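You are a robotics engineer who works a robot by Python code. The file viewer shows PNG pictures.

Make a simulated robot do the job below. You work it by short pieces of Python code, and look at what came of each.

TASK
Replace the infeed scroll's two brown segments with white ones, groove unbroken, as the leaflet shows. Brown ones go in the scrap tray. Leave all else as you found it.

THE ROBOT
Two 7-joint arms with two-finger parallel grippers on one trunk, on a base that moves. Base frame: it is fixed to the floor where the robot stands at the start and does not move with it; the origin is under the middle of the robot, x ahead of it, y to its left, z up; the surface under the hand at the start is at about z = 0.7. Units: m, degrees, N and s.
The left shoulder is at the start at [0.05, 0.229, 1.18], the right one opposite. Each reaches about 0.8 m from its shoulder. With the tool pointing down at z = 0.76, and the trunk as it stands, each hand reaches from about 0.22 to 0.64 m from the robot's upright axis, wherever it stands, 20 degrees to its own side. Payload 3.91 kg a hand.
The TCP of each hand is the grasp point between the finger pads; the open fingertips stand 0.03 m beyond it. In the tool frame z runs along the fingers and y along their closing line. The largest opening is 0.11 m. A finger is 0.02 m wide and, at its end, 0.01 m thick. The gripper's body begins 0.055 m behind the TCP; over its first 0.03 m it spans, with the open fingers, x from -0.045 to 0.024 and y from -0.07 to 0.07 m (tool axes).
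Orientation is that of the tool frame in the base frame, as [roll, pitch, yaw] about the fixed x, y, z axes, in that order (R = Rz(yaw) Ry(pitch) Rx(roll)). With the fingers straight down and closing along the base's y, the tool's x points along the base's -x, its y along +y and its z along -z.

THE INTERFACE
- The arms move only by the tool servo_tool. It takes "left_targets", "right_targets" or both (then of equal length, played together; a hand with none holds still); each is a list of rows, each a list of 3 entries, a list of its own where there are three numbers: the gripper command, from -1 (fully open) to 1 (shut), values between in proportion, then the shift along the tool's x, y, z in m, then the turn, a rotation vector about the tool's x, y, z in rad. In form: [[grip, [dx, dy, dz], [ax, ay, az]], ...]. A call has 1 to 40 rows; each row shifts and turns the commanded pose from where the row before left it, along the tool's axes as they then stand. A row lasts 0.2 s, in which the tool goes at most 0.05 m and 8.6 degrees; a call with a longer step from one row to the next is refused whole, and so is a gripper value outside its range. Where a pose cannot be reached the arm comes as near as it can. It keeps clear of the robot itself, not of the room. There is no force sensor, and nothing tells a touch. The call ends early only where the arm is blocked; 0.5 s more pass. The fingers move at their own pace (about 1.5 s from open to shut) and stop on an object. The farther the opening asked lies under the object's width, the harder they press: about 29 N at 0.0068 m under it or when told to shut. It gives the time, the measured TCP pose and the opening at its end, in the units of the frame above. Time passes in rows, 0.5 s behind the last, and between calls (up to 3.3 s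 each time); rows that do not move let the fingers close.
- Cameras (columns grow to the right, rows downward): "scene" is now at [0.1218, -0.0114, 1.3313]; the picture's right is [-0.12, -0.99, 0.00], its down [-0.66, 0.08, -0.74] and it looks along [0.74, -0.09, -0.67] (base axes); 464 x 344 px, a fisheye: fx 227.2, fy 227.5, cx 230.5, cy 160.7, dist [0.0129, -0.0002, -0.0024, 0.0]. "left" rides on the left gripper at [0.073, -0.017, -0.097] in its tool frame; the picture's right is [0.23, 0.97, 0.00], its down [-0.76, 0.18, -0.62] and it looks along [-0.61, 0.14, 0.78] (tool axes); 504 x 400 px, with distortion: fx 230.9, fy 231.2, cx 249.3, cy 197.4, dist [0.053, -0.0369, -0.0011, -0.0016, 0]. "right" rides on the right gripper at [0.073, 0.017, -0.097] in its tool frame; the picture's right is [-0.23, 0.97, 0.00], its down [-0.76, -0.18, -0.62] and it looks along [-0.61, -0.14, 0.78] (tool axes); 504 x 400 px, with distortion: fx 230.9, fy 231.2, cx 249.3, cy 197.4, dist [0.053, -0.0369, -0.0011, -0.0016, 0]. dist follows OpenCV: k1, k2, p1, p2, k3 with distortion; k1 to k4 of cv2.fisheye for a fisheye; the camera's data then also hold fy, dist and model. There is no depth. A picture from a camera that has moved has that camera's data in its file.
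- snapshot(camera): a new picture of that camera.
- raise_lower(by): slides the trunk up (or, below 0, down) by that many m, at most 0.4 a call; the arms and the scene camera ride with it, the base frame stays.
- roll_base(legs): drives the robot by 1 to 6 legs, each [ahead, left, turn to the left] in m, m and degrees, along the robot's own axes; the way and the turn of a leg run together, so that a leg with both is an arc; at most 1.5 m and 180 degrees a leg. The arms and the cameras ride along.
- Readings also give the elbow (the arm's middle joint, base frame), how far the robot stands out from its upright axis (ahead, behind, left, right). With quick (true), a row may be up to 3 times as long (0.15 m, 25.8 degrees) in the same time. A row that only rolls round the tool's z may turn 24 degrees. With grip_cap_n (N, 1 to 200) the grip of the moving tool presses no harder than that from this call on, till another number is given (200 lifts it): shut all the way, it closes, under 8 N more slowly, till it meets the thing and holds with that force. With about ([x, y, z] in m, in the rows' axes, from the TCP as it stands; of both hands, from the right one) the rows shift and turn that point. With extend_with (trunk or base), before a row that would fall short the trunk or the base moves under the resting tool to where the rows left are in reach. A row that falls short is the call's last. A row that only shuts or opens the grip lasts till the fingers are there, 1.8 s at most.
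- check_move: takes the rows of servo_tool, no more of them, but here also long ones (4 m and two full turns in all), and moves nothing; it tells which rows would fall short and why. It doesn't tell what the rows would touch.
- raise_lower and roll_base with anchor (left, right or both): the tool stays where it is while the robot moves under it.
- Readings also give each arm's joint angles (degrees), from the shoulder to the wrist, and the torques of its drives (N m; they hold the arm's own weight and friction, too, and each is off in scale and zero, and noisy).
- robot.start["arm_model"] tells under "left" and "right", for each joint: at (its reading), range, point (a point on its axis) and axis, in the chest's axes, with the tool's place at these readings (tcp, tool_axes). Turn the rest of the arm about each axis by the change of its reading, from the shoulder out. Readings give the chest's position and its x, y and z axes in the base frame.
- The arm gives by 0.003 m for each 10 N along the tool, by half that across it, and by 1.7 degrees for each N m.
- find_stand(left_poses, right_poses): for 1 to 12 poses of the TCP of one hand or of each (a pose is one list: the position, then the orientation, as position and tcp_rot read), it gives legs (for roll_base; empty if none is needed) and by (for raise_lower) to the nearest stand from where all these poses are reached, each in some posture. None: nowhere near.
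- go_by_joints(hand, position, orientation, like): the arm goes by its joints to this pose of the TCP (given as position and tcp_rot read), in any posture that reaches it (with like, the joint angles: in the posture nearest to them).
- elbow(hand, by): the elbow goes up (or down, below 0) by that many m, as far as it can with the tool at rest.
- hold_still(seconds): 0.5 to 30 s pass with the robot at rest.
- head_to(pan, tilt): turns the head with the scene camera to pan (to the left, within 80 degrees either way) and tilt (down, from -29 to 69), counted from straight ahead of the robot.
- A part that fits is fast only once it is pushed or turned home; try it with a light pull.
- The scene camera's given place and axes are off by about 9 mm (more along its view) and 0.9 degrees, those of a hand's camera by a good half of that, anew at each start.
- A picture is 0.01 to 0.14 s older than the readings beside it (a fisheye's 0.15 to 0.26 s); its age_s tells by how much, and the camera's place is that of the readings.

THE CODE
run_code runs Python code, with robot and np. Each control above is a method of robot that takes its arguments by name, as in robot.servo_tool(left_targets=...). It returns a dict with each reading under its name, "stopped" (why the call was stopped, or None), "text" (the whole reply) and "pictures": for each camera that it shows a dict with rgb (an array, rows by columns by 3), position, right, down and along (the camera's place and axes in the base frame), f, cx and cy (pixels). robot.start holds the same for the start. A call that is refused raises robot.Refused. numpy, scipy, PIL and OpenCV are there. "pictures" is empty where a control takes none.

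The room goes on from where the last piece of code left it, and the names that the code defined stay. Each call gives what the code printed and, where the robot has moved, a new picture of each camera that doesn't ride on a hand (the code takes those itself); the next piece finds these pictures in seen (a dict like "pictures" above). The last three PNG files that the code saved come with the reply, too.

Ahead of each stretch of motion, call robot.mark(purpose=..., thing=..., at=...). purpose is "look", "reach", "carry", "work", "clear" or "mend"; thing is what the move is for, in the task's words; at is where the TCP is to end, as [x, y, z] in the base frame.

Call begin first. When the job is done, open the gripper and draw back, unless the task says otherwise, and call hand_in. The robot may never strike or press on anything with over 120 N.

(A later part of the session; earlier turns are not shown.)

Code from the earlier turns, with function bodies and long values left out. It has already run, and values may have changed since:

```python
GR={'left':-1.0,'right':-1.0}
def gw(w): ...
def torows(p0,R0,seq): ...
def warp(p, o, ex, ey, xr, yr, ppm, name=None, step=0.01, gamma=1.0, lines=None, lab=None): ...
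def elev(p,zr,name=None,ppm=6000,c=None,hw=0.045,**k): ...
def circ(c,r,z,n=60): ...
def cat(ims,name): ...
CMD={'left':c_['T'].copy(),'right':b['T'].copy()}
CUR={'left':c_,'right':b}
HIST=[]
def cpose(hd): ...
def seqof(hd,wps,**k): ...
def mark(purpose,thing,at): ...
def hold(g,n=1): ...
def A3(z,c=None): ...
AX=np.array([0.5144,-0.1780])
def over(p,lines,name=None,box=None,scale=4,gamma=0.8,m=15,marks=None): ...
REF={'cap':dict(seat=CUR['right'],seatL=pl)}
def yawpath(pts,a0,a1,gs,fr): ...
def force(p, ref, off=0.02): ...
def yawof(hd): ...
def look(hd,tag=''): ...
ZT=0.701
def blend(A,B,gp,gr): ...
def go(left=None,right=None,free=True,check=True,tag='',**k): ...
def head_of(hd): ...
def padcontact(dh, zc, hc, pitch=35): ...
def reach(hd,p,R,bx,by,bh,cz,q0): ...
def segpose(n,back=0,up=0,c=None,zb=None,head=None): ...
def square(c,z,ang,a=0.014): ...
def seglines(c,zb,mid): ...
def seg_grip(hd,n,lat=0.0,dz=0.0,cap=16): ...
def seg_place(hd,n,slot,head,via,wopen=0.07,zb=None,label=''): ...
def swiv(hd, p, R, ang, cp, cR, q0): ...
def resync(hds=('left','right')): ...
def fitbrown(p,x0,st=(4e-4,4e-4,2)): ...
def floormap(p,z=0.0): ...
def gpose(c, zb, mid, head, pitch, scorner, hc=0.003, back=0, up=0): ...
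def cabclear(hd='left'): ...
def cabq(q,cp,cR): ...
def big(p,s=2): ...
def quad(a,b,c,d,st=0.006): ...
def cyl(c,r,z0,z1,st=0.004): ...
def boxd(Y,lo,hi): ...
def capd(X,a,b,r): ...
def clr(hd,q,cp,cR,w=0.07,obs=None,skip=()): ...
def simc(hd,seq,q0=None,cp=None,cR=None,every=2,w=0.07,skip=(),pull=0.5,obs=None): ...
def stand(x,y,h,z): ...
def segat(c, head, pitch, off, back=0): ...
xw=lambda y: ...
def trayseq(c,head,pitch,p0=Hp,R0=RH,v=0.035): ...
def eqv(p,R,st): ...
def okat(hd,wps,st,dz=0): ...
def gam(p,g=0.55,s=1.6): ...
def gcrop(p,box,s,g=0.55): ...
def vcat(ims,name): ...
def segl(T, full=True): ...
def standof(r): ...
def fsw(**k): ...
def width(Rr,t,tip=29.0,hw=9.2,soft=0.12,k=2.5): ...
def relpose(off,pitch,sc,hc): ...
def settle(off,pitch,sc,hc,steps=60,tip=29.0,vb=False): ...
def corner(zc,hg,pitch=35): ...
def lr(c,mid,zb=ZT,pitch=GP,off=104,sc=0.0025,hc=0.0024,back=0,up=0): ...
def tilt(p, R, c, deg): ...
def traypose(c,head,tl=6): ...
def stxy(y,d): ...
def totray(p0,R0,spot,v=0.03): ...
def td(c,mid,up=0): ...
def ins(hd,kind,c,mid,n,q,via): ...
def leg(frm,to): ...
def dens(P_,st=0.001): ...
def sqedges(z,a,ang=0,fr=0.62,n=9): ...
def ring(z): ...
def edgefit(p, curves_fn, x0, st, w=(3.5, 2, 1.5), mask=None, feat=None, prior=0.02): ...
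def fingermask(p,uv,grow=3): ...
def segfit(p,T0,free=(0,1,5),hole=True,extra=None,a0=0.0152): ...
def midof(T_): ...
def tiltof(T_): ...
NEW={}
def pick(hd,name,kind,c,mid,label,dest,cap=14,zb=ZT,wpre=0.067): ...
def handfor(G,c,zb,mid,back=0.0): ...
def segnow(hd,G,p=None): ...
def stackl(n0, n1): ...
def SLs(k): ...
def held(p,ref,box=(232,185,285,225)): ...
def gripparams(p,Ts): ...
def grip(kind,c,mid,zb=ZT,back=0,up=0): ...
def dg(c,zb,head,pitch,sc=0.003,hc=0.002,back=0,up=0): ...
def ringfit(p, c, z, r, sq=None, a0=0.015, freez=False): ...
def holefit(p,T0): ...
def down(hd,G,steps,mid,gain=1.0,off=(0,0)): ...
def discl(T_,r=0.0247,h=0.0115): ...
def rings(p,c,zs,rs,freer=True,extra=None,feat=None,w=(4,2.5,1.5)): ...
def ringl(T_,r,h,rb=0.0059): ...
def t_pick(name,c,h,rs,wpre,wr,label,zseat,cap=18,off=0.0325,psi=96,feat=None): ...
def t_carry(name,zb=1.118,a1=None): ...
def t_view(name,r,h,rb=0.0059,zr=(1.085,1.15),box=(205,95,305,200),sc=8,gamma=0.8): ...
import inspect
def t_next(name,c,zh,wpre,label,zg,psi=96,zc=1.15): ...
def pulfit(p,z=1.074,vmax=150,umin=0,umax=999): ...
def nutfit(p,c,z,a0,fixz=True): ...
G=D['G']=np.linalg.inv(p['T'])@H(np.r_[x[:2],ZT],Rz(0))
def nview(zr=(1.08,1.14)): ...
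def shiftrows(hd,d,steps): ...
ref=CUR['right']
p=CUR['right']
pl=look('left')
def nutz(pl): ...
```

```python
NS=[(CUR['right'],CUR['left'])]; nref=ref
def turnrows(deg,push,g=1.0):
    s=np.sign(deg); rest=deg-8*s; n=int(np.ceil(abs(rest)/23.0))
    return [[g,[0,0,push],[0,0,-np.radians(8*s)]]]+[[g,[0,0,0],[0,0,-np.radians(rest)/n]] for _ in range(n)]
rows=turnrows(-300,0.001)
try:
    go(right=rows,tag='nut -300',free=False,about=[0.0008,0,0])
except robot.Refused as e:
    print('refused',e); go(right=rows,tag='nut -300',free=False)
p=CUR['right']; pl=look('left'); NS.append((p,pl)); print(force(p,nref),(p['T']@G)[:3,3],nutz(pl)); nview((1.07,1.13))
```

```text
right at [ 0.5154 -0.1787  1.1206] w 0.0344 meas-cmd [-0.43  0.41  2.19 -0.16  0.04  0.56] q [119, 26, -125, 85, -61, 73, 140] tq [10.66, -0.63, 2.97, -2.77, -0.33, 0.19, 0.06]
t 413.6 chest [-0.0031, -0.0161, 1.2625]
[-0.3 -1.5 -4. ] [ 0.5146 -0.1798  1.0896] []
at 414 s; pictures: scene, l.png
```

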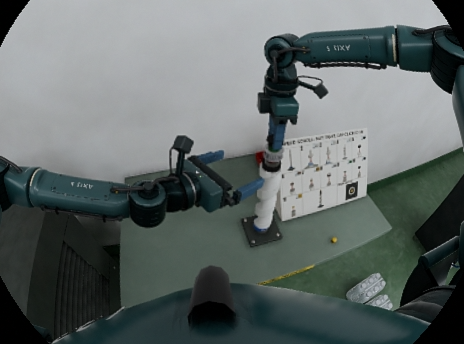

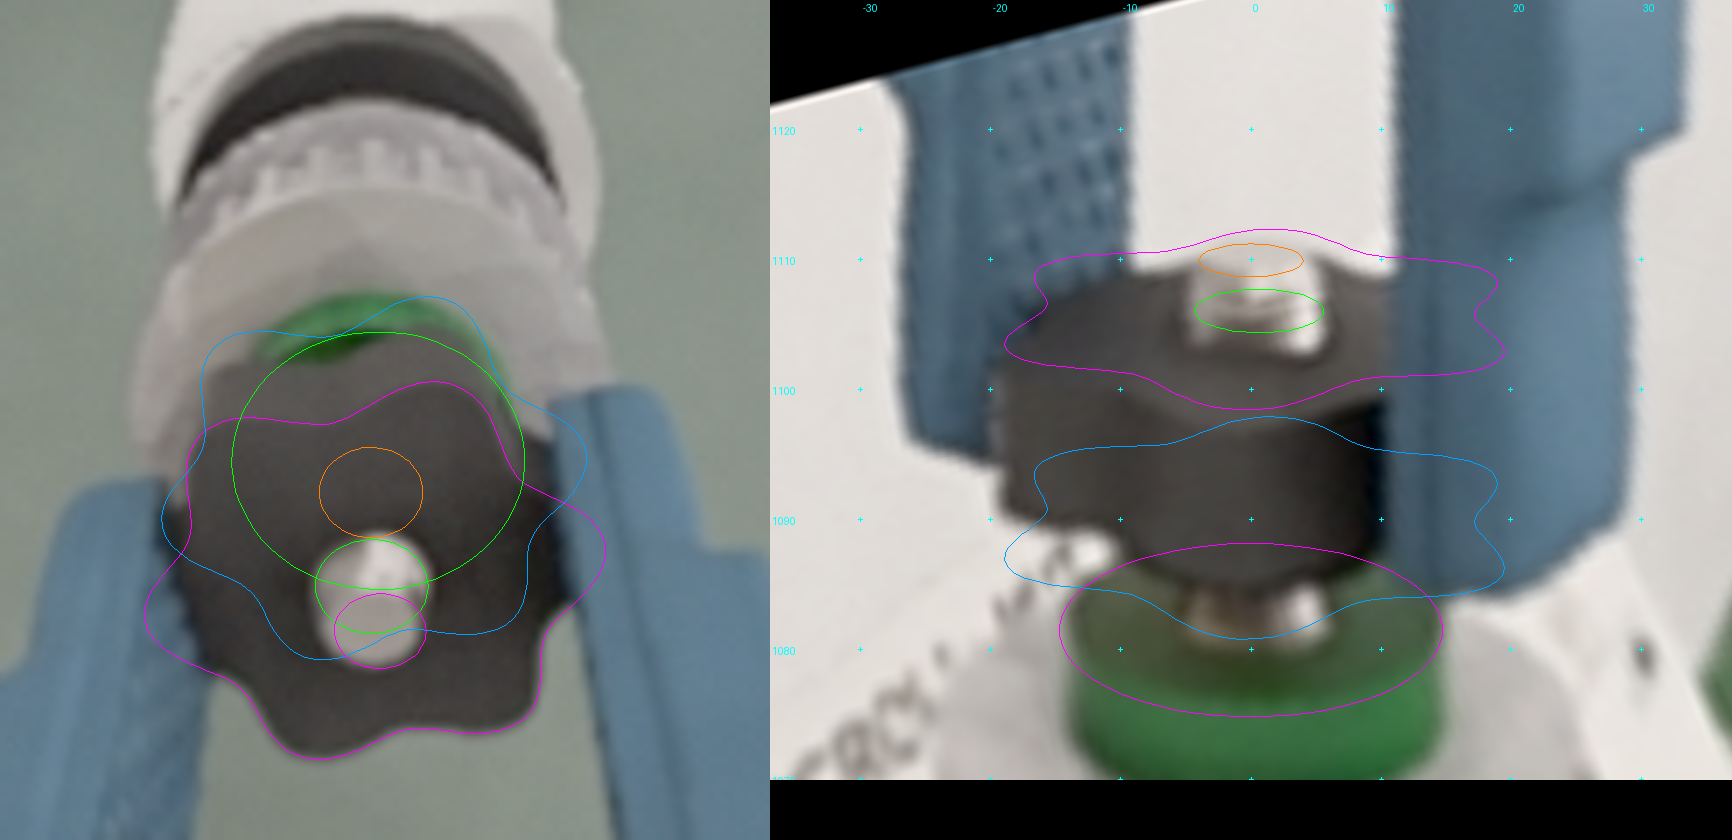

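```python
def tstroke(back,fwd,corr=(0,0,0),push=0.0006,wopen=0.052):
    rows=hold(gw(wopen)); b=turnrows(back,0.0,gw(wopen)); b[0][1]=[float(v) for v in corr]
    return rows+b+hold(1.0)+turnrows(fwd,push)
def ntop(pl,z0):
    # top face height from the bore's near rim and the shaft tip in the left picture
    im=np.asarray(elev(pl,(1.09,1.12),None,ppm=10000,gamma=1.0,hw=0.025)).astype(float).mean(2)
    s=im[:,225:245].mean(1); d=np.convolve(s,[1]*6+[0]+[-1]*6,'same')/6; z=1120-np.arange(len(s))/10
    k=[i for i in range(10,len(s)-10) if abs(d[i])>8 and abs(d[i])==np.abs(d[max(0,i-12):i+12]).max()]
    return [(float(round(z[i],1)),int(d[i])) for i in k]
go(right=tstroke(300,-300,(0.0008,0,0)),tag='nut -600',free=False)
p=CUR['right']; pl=look('left'); NS.append((p,pl)); print(force(p,nref),p['T'][:3,3])
cat([elev(q_[1],(1.07,1.12),None,ppm=12000,gamma=0.6,hw=0.025) for q_ in NS[-2:]]+[elev(REF['nut']['hoverL'],(1.07,1.12),None,ppm=12000,gamma=0.6,hw=0.025)],'l.png')
cat([over(q_[0],[],None,box=(200,95,310,215),scale=6,gamma=0.6) for q_ in NS[-2:]],'t.png')
```

```text
right at [ 0.5153 -0.1795  1.12  ] w 0.0347 meas-cmd [-0.67  0.65 -0.61 -0.08  0.14 -0.09] q [118, 27, -125, 85, -62, 73, 141] tq [13.79, -0.84, 5.17, -3.75, -0.36, -0.42, 0.05]
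t 421.1 chest [-0.0032, -0.0165, 1.2633]
[1.8 0.5 1.5] [ 0.5146 -0.1789  1.1194]
at 421 s; pictures: scene, l.png, t.png
```

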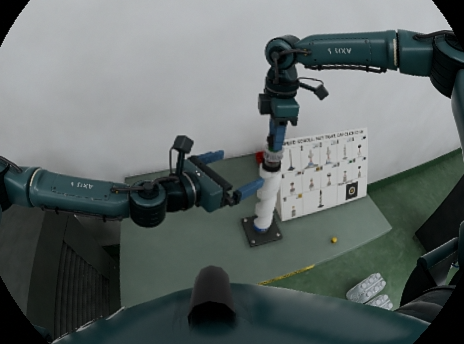

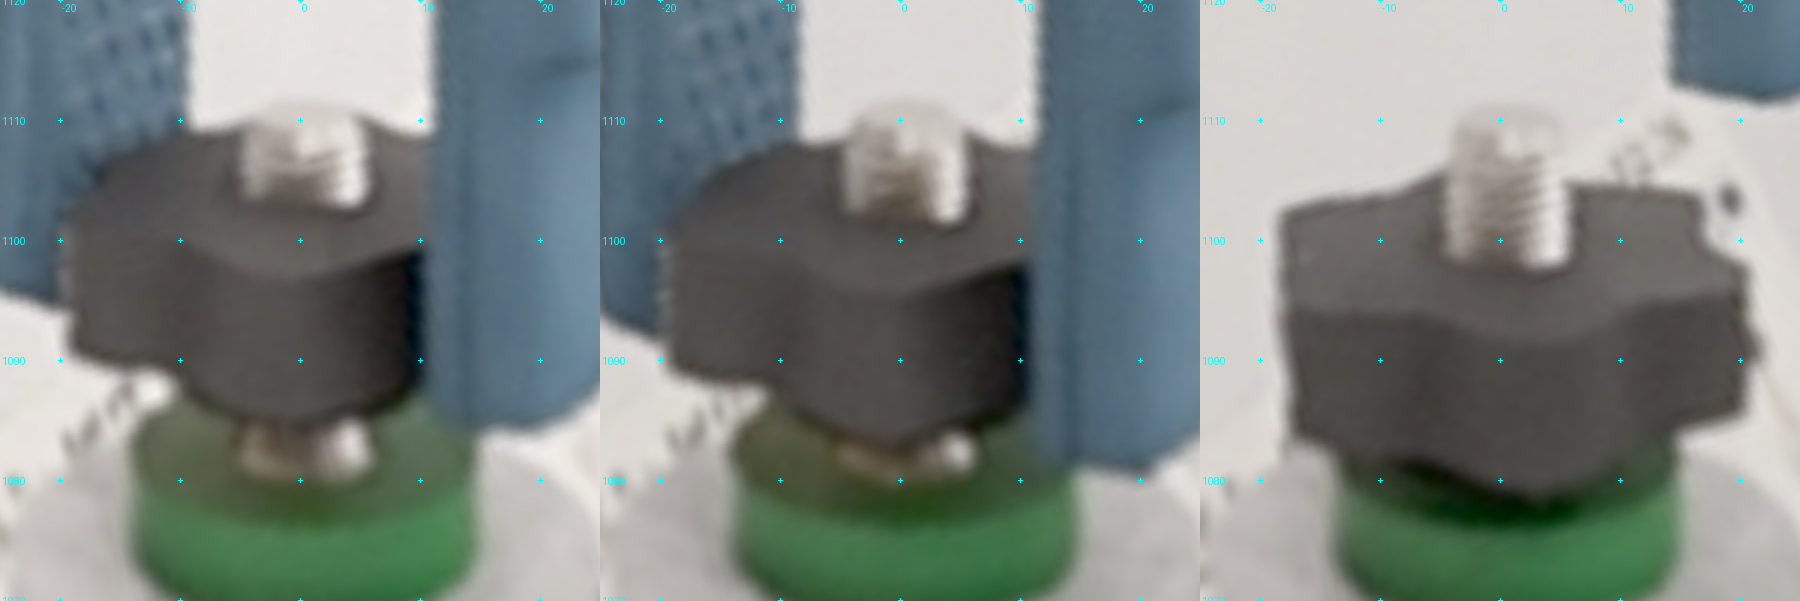

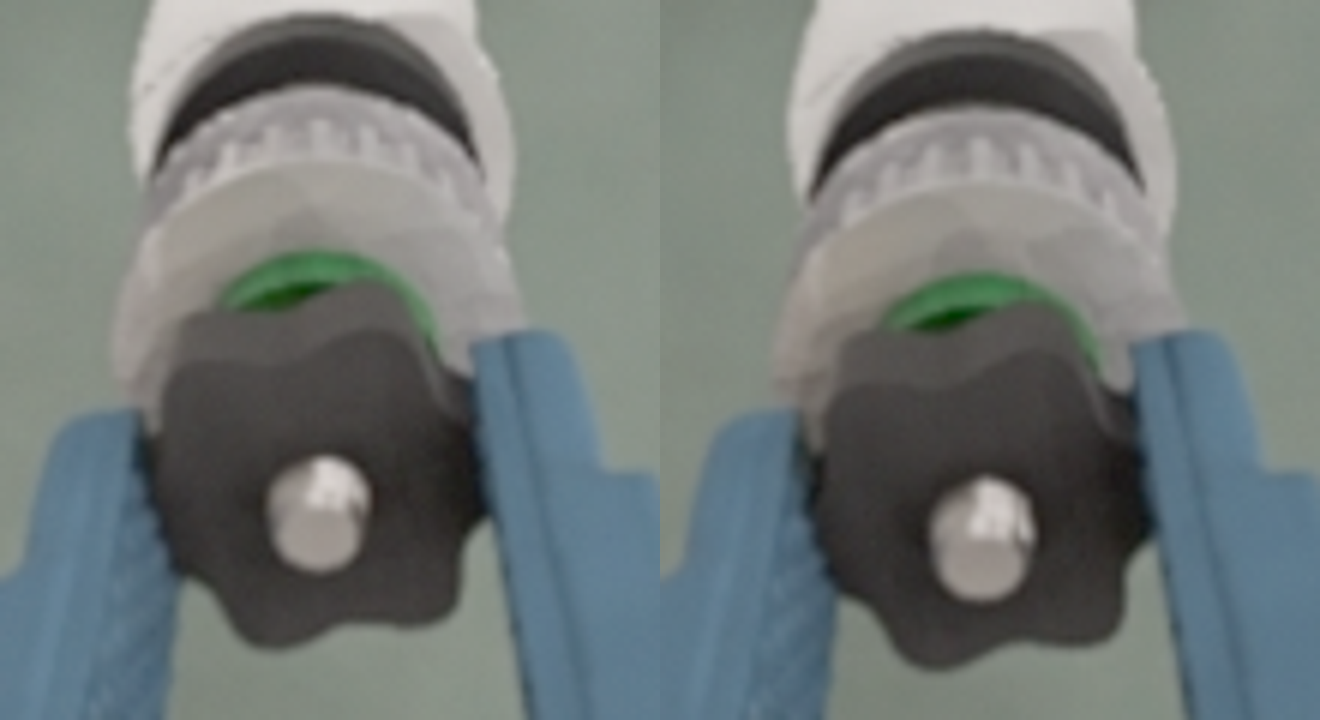

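```python
for k in (900,1200):
    go(right=tstroke(300,-300,(0,0,0),push=0.0012),tag='nut -%d'%k,free=False)
    p=CUR['right']; pl=look('left'); NS.append((p,pl)); print(force(p,nref),p['T'][:3,3],ntop(pl,0))
    assert p['w']<0.0356 and abs(p['tq'][-1])<0.2
print(ntop(REF['nut']['hoverL'],0))
cat([elev(q_[1],(1.07,1.12),None,ppm=12000,gamma=0.6,hw=0.025) for q_ in NS[-2:]]+[elev(REF['nut']['hoverL'],(1.07,1.12),None,ppm=12000,gamma=0.6,hw=0.025)],'l.png')
cat([over(q_[0],[],None,box=(200,95,310,215),scale=6,gamma=0.6) for q_ in NS[-2:]],'t.png')
```

```text
right at [ 0.5153 -0.1795  1.1188] w 0.0343 meas-cmd [-0.94  0.73 -0.23 -0.1  -0.04 -0.18] q [118, 27, -124, 85, -63, 74, 141] tq [12.93, -0.19, 3.78, -1.98, -0.09, 0.51, 0.04]
t 428.7 chest [-0.0024, -0.0162, 1.2626]
[-2.3 -1.7  0.1] [ 0.5143 -0.1788  1.1186] [(1111.5, -14), (1109.4, -26), (1105.8, -18)]
right at [ 0.5153 -0.1795  1.1176] w 0.0348 meas-cmd [-1.    2.32 -1.28  0.01  0.11  0.1 ] q [116, 28, -123, 85, -64, 74, 141] tq [13.95, -0.32, 4.37, -3.81, -0.59, 0.07, 0.07]
t 436.2 chest [-0.0023, -0.0145, 1.2629]
[ 1.  -2.   1.8] [ 0.5143 -0.1772  1.1163] [(1111.3, -14), (1109.2, -30), (1105.5, -22)]
[(1111.3, -13), (1109.1, -19), (1105.5, -13), (1101.2, -11), (1099.3, -11)]
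at 436 s; pictures: scene, l.png, t.png
```

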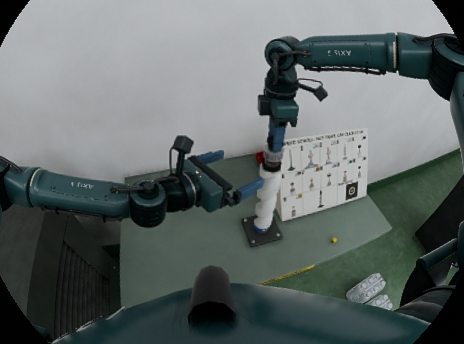

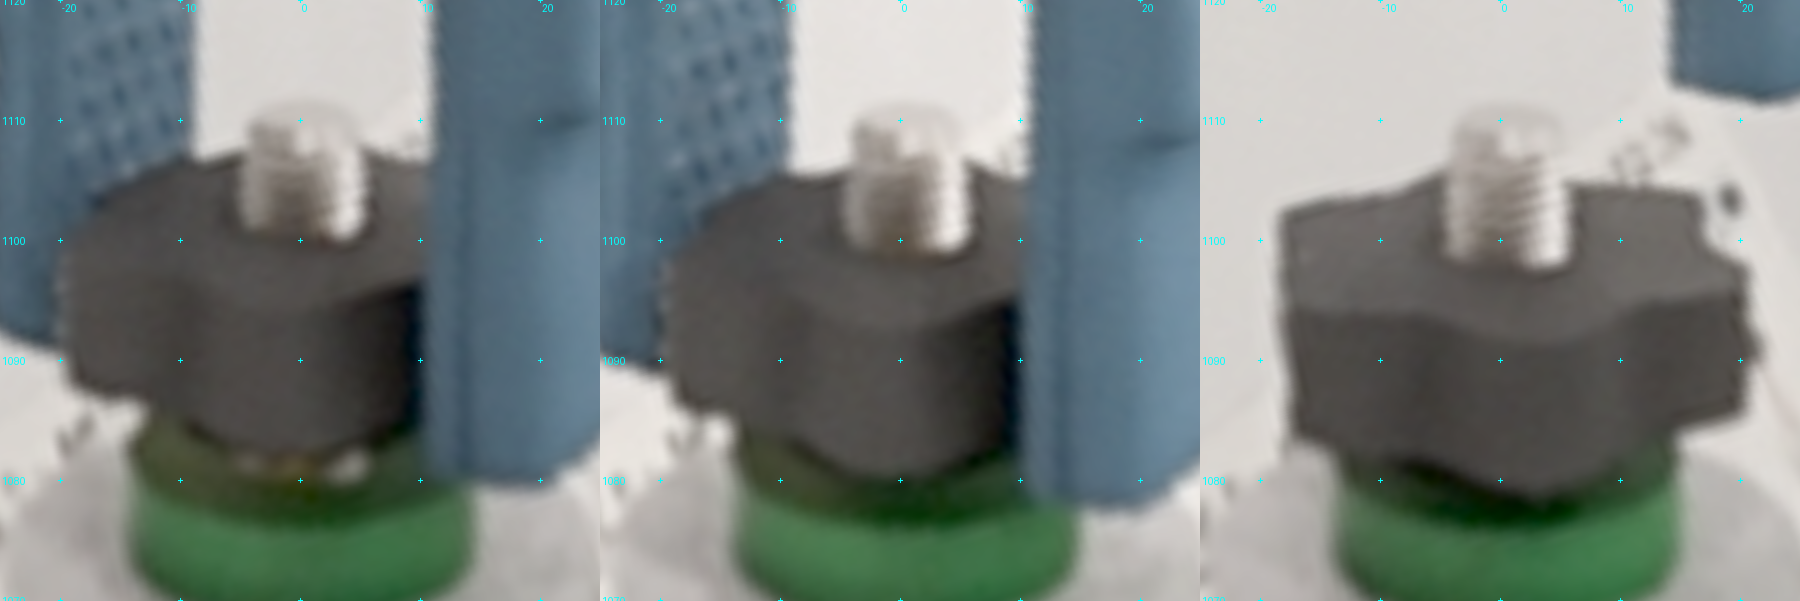

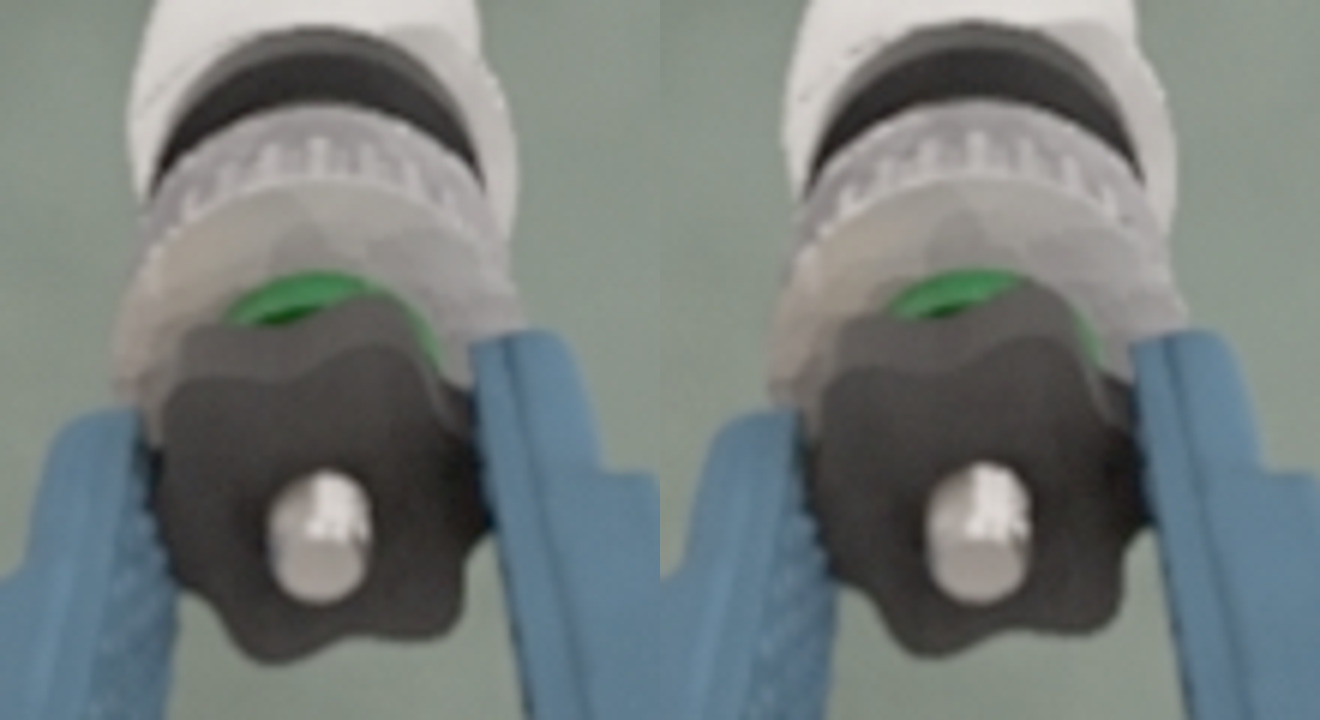

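```python
go(right=tstroke(300,-210,(0,0,0),push=0.001),tag='nut -1410',free=False)
p=CUR['right']; pl=look('left'); NS.append((p,pl)); print(force(p,nref),p['T'][:3,3],ntop(pl,0))
def nutang(p):
    x,r_,n_=nutfit(p,AX,1.0995,(np.degrees(np.arctan2(p['T'][1,0],p['T'][0,0]))-90)%60); return x.round(4),r_,n_
print(nutang(p),yawof('right'))
cat([elev(q_[1],(1.07,1.12),None,ppm=12000,gamma=0.6,hw=0.025) for q_ in NS[-2:]]+[elev(REF['nut']['hoverL'],(1.07,1.12),None,ppm=12000,gamma=0.6,hw=0.025)],'l.png')
cat([over(q_[0],[],None,box=(200,95,310,215),scale=6,gamma=0.6) for q_ in NS[-2:]],'t.png')
```

```text
right at [ 0.5153 -0.1795  1.1166] w 0.0342 meas-cmd [-0.72  0.94 -0.38 -0.07 -0.24  0.24] q [111, 30, -114, 85, -71, 80, 54] tq [13.38, -0.76, 5.26, -1.2, 0.12, 0.15, 0.04]
t 442.8 chest [-0.0016, -0.0152, 1.2624]
[-2.   0.2  0.7] [ 0.5146 -0.1786  1.1162] [(1112.3, -17), (1109.8, -28)]
(array([ 0.5141, -0.1787, 24.3636,  0.0214,  0.0168,  0.0048]), 0.14, 108) -5.057637039291606
at 443 s; pictures: scene, l.png, t.png
```

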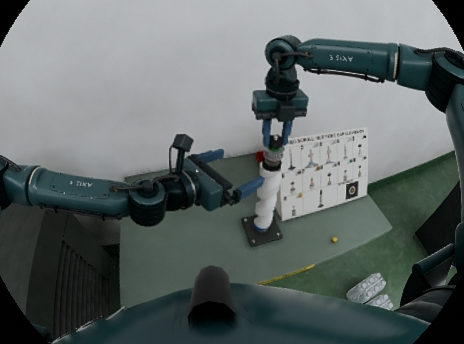

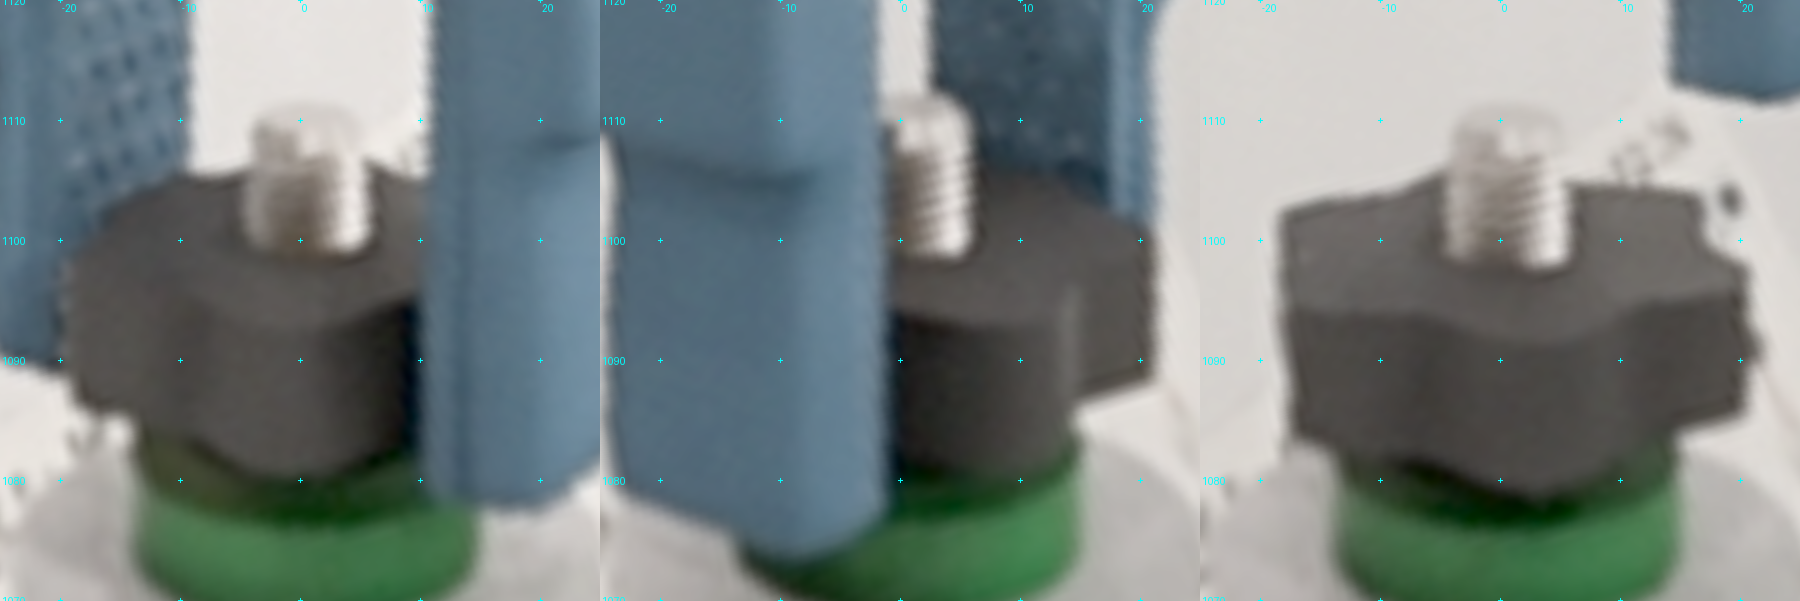

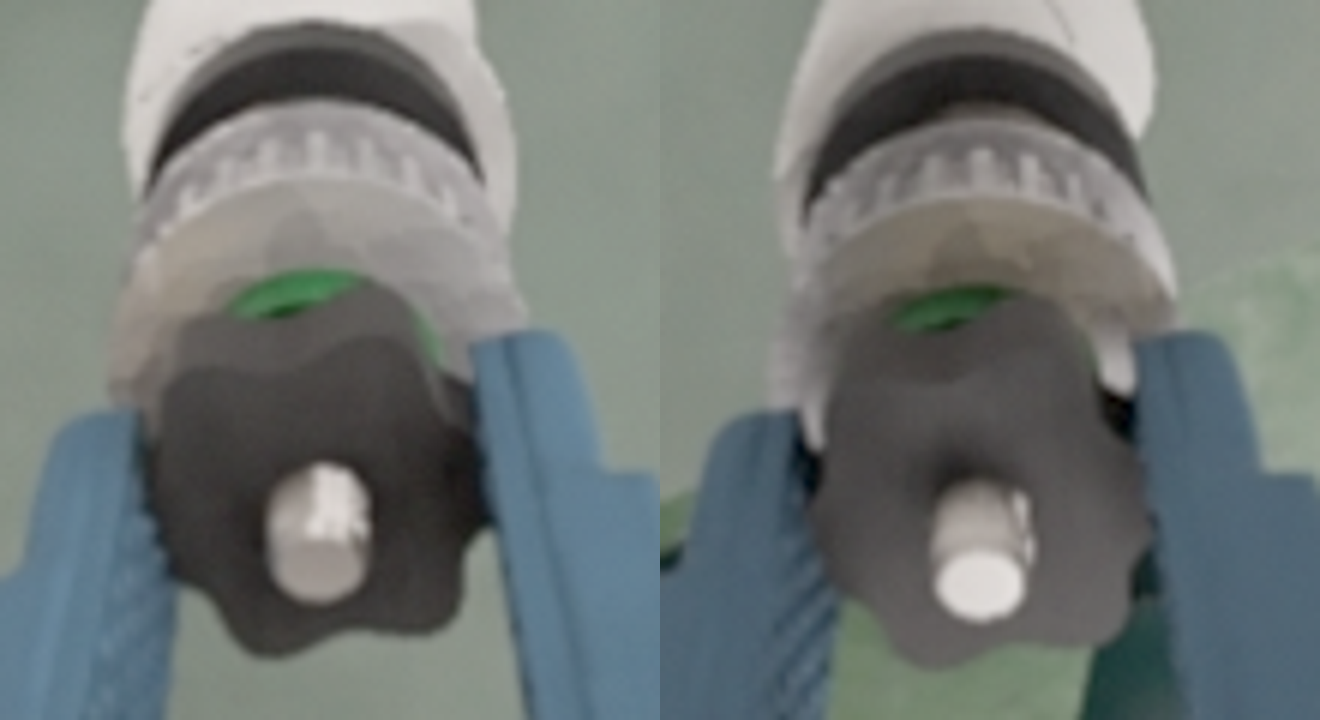

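```python
tot=1410
for k in range(6):
    go(right=[[1.0,[0,0,0],[0,0,np.radians(8)]]]*2,tag='nut tight',free=False); tot+=16
    p=CUR['right']; print(tot,'torque',p['tq'][-1],'w',p['w'],'nut',nutang(p)[0][2],'hand',(np.degrees(np.arctan2(p['T'][1,0],p['T'][0,0]))-90)%60)
    if abs(p['tq'][-1])>0.18 or p['w']>0.0355: break
pl=look('left'); NS.append((p,pl))
cat([elev(q_[1],(1.07,1.12),None,ppm=12000,gamma=0.6,hw=0.025) for q_ in NS[-2:]]+[elev(REF['nut']['hoverL'],(1.07,1.12),None,ppm=12000,gamma=0.6,hw=0.025)],'l.png')
cat([over(q_[0],[],None,box=(200,95,310,215),scale=6,gamma=0.6) for q_ in NS[-2:]],'t.png')
```

```text
right at [ 0.5153 -0.1795  1.1166] w 0.0342 meas-cmd [-0.91  0.64 -0.29 -0.12 -0.06  0.34] q [112, 30, -115, 85, -70, 79, 69] tq [14.83, -0.18, 5.31, -3.12, -0.27, 0.32, 0.21]
t 443.6 chest [-0.0018, -0.0149, 1.2624]
1426 torque 0.21 w 0.0342 nut 9.0025 hand 9.286691917022935
at 444 s; pictures: scene, l.png, t.png
```

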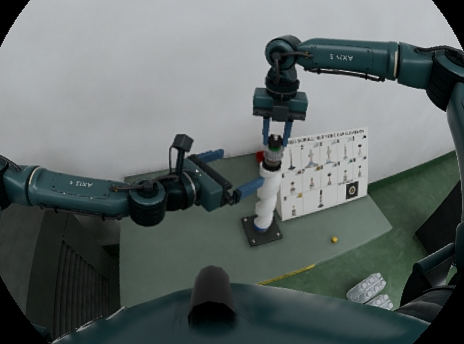

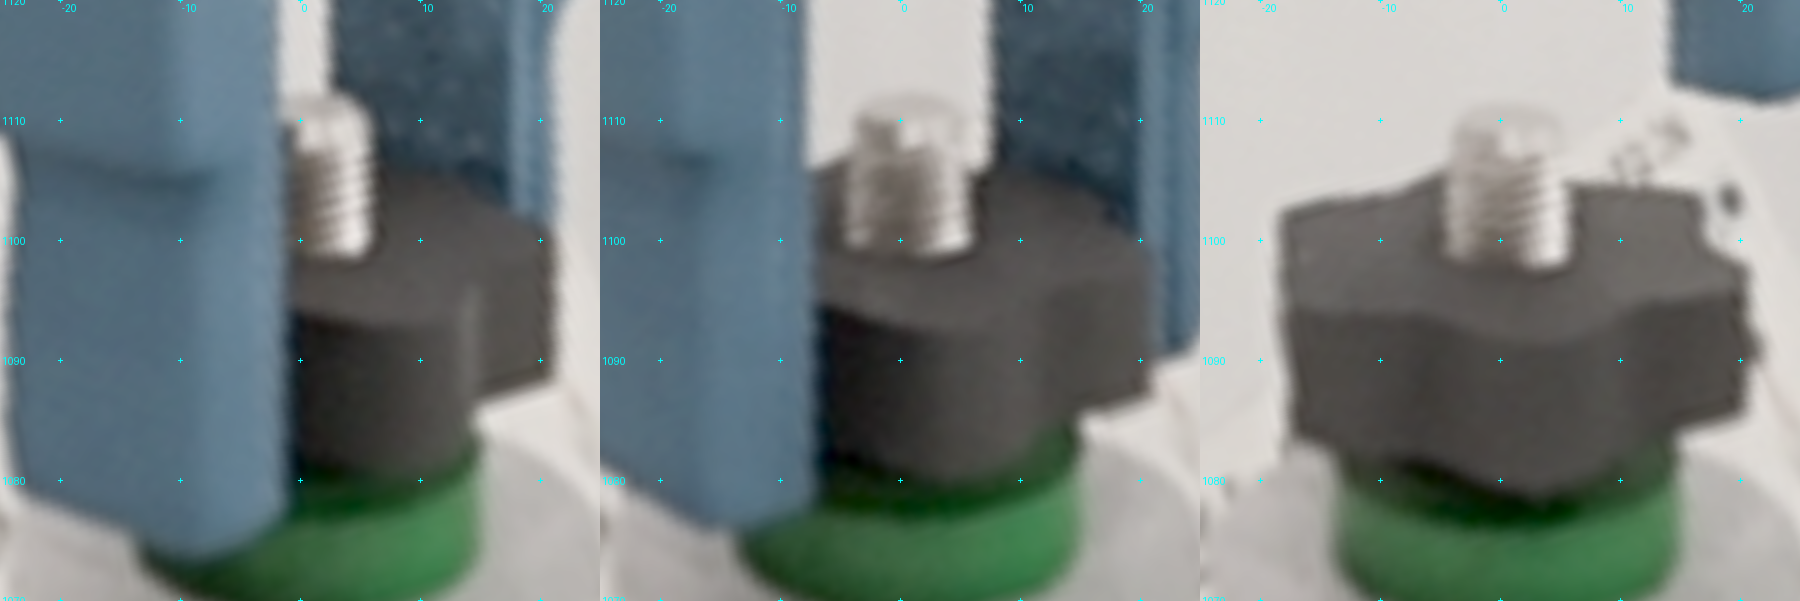

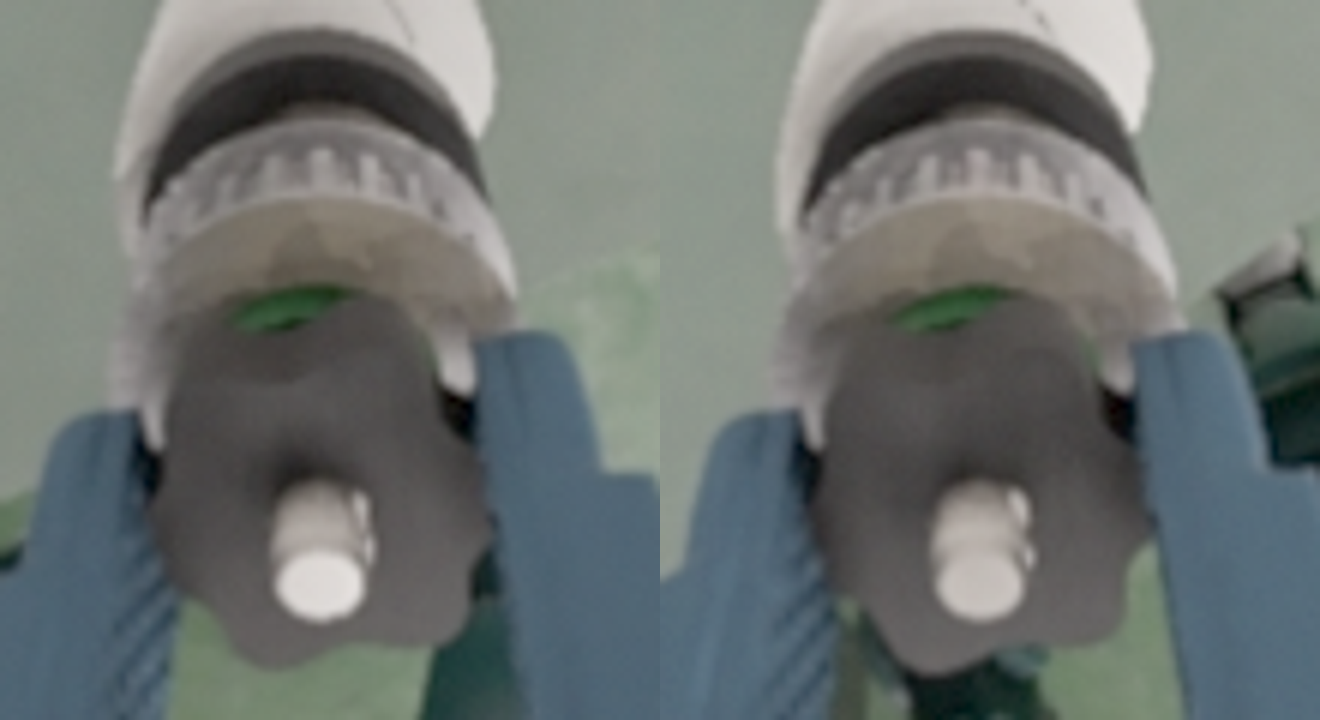

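```python
last=nutang(p)[0][2]
for k in range(4):
    go(right=[[1.0,[0,0,0],[0,0,np.radians(6)]]],tag='nut tight',free=False); tot+=6
    p=CUR['right']; a=nutang(p)[0][2]; print(tot,'torque',p['tq'][-1],'w',p['w'],'nut',a,'hand',(np.degrees(np.arctan2(p['T'][1,0],p['T'][0,0]))-90)%60)
    moved=(last-a+30)%60-30; last=a
    if abs(p['tq'][-1])>0.55 or p['w']>0.0355 or moved<3: break
pl=look('left'); NS.append((p,pl))
cat([elev(q_[1],(1.07,1.12),None,ppm=12000,gamma=0.6,hw=0.025) for q_ in NS[-2:]]+[elev(REF['nut']['hoverL'],(1.07,1.12),None,ppm=12000,gamma=0.6,hw=0.025)],'l.png')
cat([over(q_[0],[],None,box=(200,95,310,215),scale=6,gamma=0.6) for q_ in NS[-2:]],'t.png')
```

```text
right at [ 0.5153 -0.1795  1.1166] w 0.0342 meas-cmd [-1.04  0.64 -0.86 -0.12 -0.    0.85] q [113, 30, -116, 85, -69, 78, 74] tq [14.51, -0.23, 5.26, -3.24, -0.15, 0.52, 0.29]
t 444.1 chest [-0.0017, -0.0148, 1.2624]
1432 torque 0.29 w 0.0342 nut 2.9231 hand 3.7971671069837356
right at [ 0.5153 -0.1795  1.1166] w 0.0342 meas-cmd [-1.2   0.94 -0.86 -0.11 -0.02  0.88] q [113, 30, -117, 85, -69, 78, 80] tq [13.44, -0.34, 4.85, -3.2, -0.14, 0.4, 0.35]
t 444.6 chest [-0.0019, -0.0148, 1.2623]
1438 torque 0.35 w 0.0342 nut 56.6653 hand 57.82569047779711
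right at [ 0.5153 -0.1795  1.1166] w 0.0345 meas-cmd [-0.98  0.99 -0.93 -0.12 -0.03  1.99] q [113, 30, -117, 85, -68, 78, 85] tq [14.19, 0.85, 5.54, -3.69, -0.17, 0.31, 0.85]
t 445.1 chest [-0.0017, -0.0149, 1.2622]
1444 torque 0.85 w 0.0345 nut 52.3973 hand 52.93565694030522
at 445 s; pictures: scene, l.png, t.png
```

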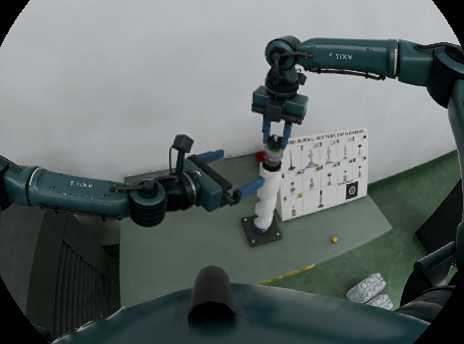

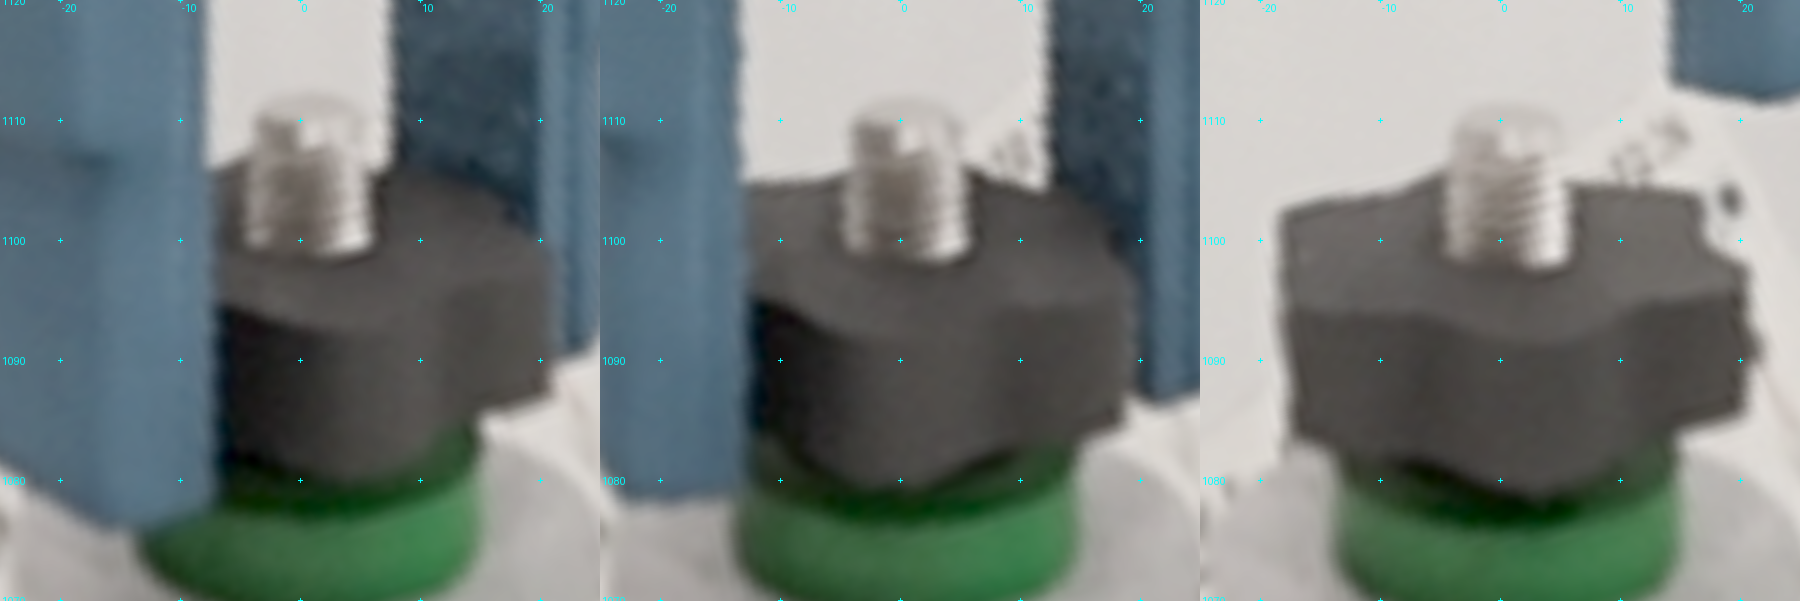

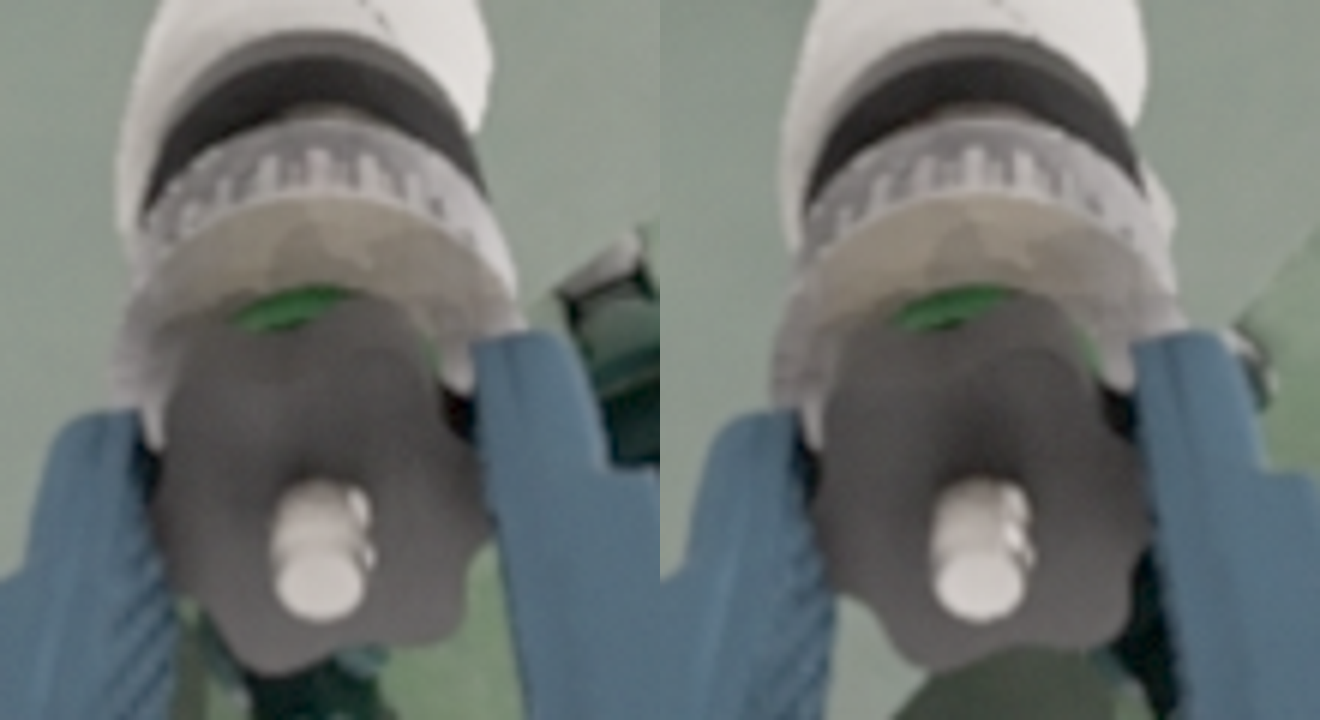

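```python
mark('clear','star nut',A3(1.15))
go(right=hold(gw(0.05)),tag='nut done',free=False); p=CUR['right']; print(nutang(p))
CMD['right']=blend(CMD['right'],p['Tm'],0.7,0.3)
cC=(0.4096,-0.4301); p0,R0=cpose('right'); a0=yawof('right'); print(a0)
mark('reach','yellow cap',A3(ZT+0.0343,cC))
pts=[np.r_[p0[:2],1.15],np.array([0.49,-0.245,1.15]),np.array([0.44,-0.375,1.03]),A3(0.816,cC),A3(0.756,cC)]
sq=seqof('right',yawpath(pts,a0,96,[gw(0.05),gw(0.036),gw(0.036),gw(0.036),gw(0.036)],[0.0,0.2,0.6,1,1]),v=0.038,w=8.4,rnd=0.7); print(len(sq)); simc('right',sq,every=3,w=0.05)
go(right=torows(*cpose('right'),sq),tag='cap hover2'); p=CUR['right']; pl=NEW['nut']['afterL']=look('left')
x,r_,n_=rings(p,cC,[ZT+0.0165],[0.0083]); print(x,r_,n_)
cat([over(p,[circ(x[:2],x[2],ZT+0.0165),circ(x[:2],x[2],ZT)],None,box=(215,95,295,185),scale=8,gamma=0.8),over(REF['cap']['free'],[],None,box=(215,95,295,185),scale=8,gamma=0.8),over(REF['cap']['set'],[],None,box=(215,95,295,185),scale=8,gamma=0.8)],'t.png')
cat([elev(q_,(1.07,1.135),None,ppm=9500,gamma=0.6,hw=0.025) for q_ in (pl,HIST[0],REF['cap']['seatL'],REF['cap']['upL'])],'l.png')
```

```text
right at [ 0.5153 -0.1795  1.1166] w 0.0504 meas-cmd [-0.7  -1.18  0.17 -0.12 -0.09  0.07] q [113, 30, -117, 85, -68, 78, 87] tq [13.76, -1.41, 5.35, -2.28, -0.04, -0.1, 0.02]
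t 445.6 chest [-0.0019, -0.0152, 1.2623]
(array([ 0.5146, -0.1794, 52.9207,  0.0213,  0.0171,  0.0048]), 0.16, 134)
-39.03561851498071
20
0 [ 0.515 -0.181  1.135] [114, 30, -115, 84, -68, 80, 86] err 0.0 el [ 0.3  -0.39  1.37]
3 [ 0.495 -0.231  1.15 ] [115, 40, -112, 91, -71, 85, 63] err 0.0 el [ 0.27 -0.43  1.36]
6 [ 0.473 -0.29   1.108] [111, 51, -112, 98, -78, 83, 36] err 0.0 el [ 0.24 -0.48  1.33]
9 [ 0.45  -0.35   1.053] [105, 61, -112, 101, -85, 80, 5] err 0.0 el [ 0.2  -0.51  1.3 ]
12 [ 0.432 -0.389  0.974] [94, 66, -113, 99, -92, 71, -24] err 0.0 el [ 0.18 -0.52  1.26]
15 [ 0.418 -0.414  0.877] [80, 64, -113, 91, -96, 58, -52] err 0.0 el [ 0.19 -0.52  1.23]
18 [ 0.41  -0.43   0.775] [65, 57, -111, 76, -95, 46, -73] err 0.0 el [ 0.21 -0.5   1.18]
19 [ 0.41  -0.43   0.756] [62, 54, -110, 72, -95, 44, -74] err 0.0 el [ 0.21 -0.49  1.16]
worst {'scroll': (0.131, 'cam', 15), 'shaft': (0.01, 'fing', 1), 'leaflet': (0.1, 'fing', 19), 'tray': (0.305, 'body', 19), 'cab': (0.599, 'body', 0), 'wall': (0.343, 'body', 0), 'table': (0.11, 'body', 19)}
right at [ 0.4095 -0.4274  0.7563] w 0.0357 meas-cmd [-0.1   3.58  0.37 -0.02  0.14  0.16] q [69, 52, -124, 72, -88, 39, -73] tq [10.41, 2.08, 3.65, -0.55, -0.13, -0.04, 0.02]
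t 450.1 chest [-0.002, -0.0152, 1.2626]
[ 0.4094 -0.4275  0.0088] 0.11 60
at 450 s; pictures: scene, t.png, l.png
```

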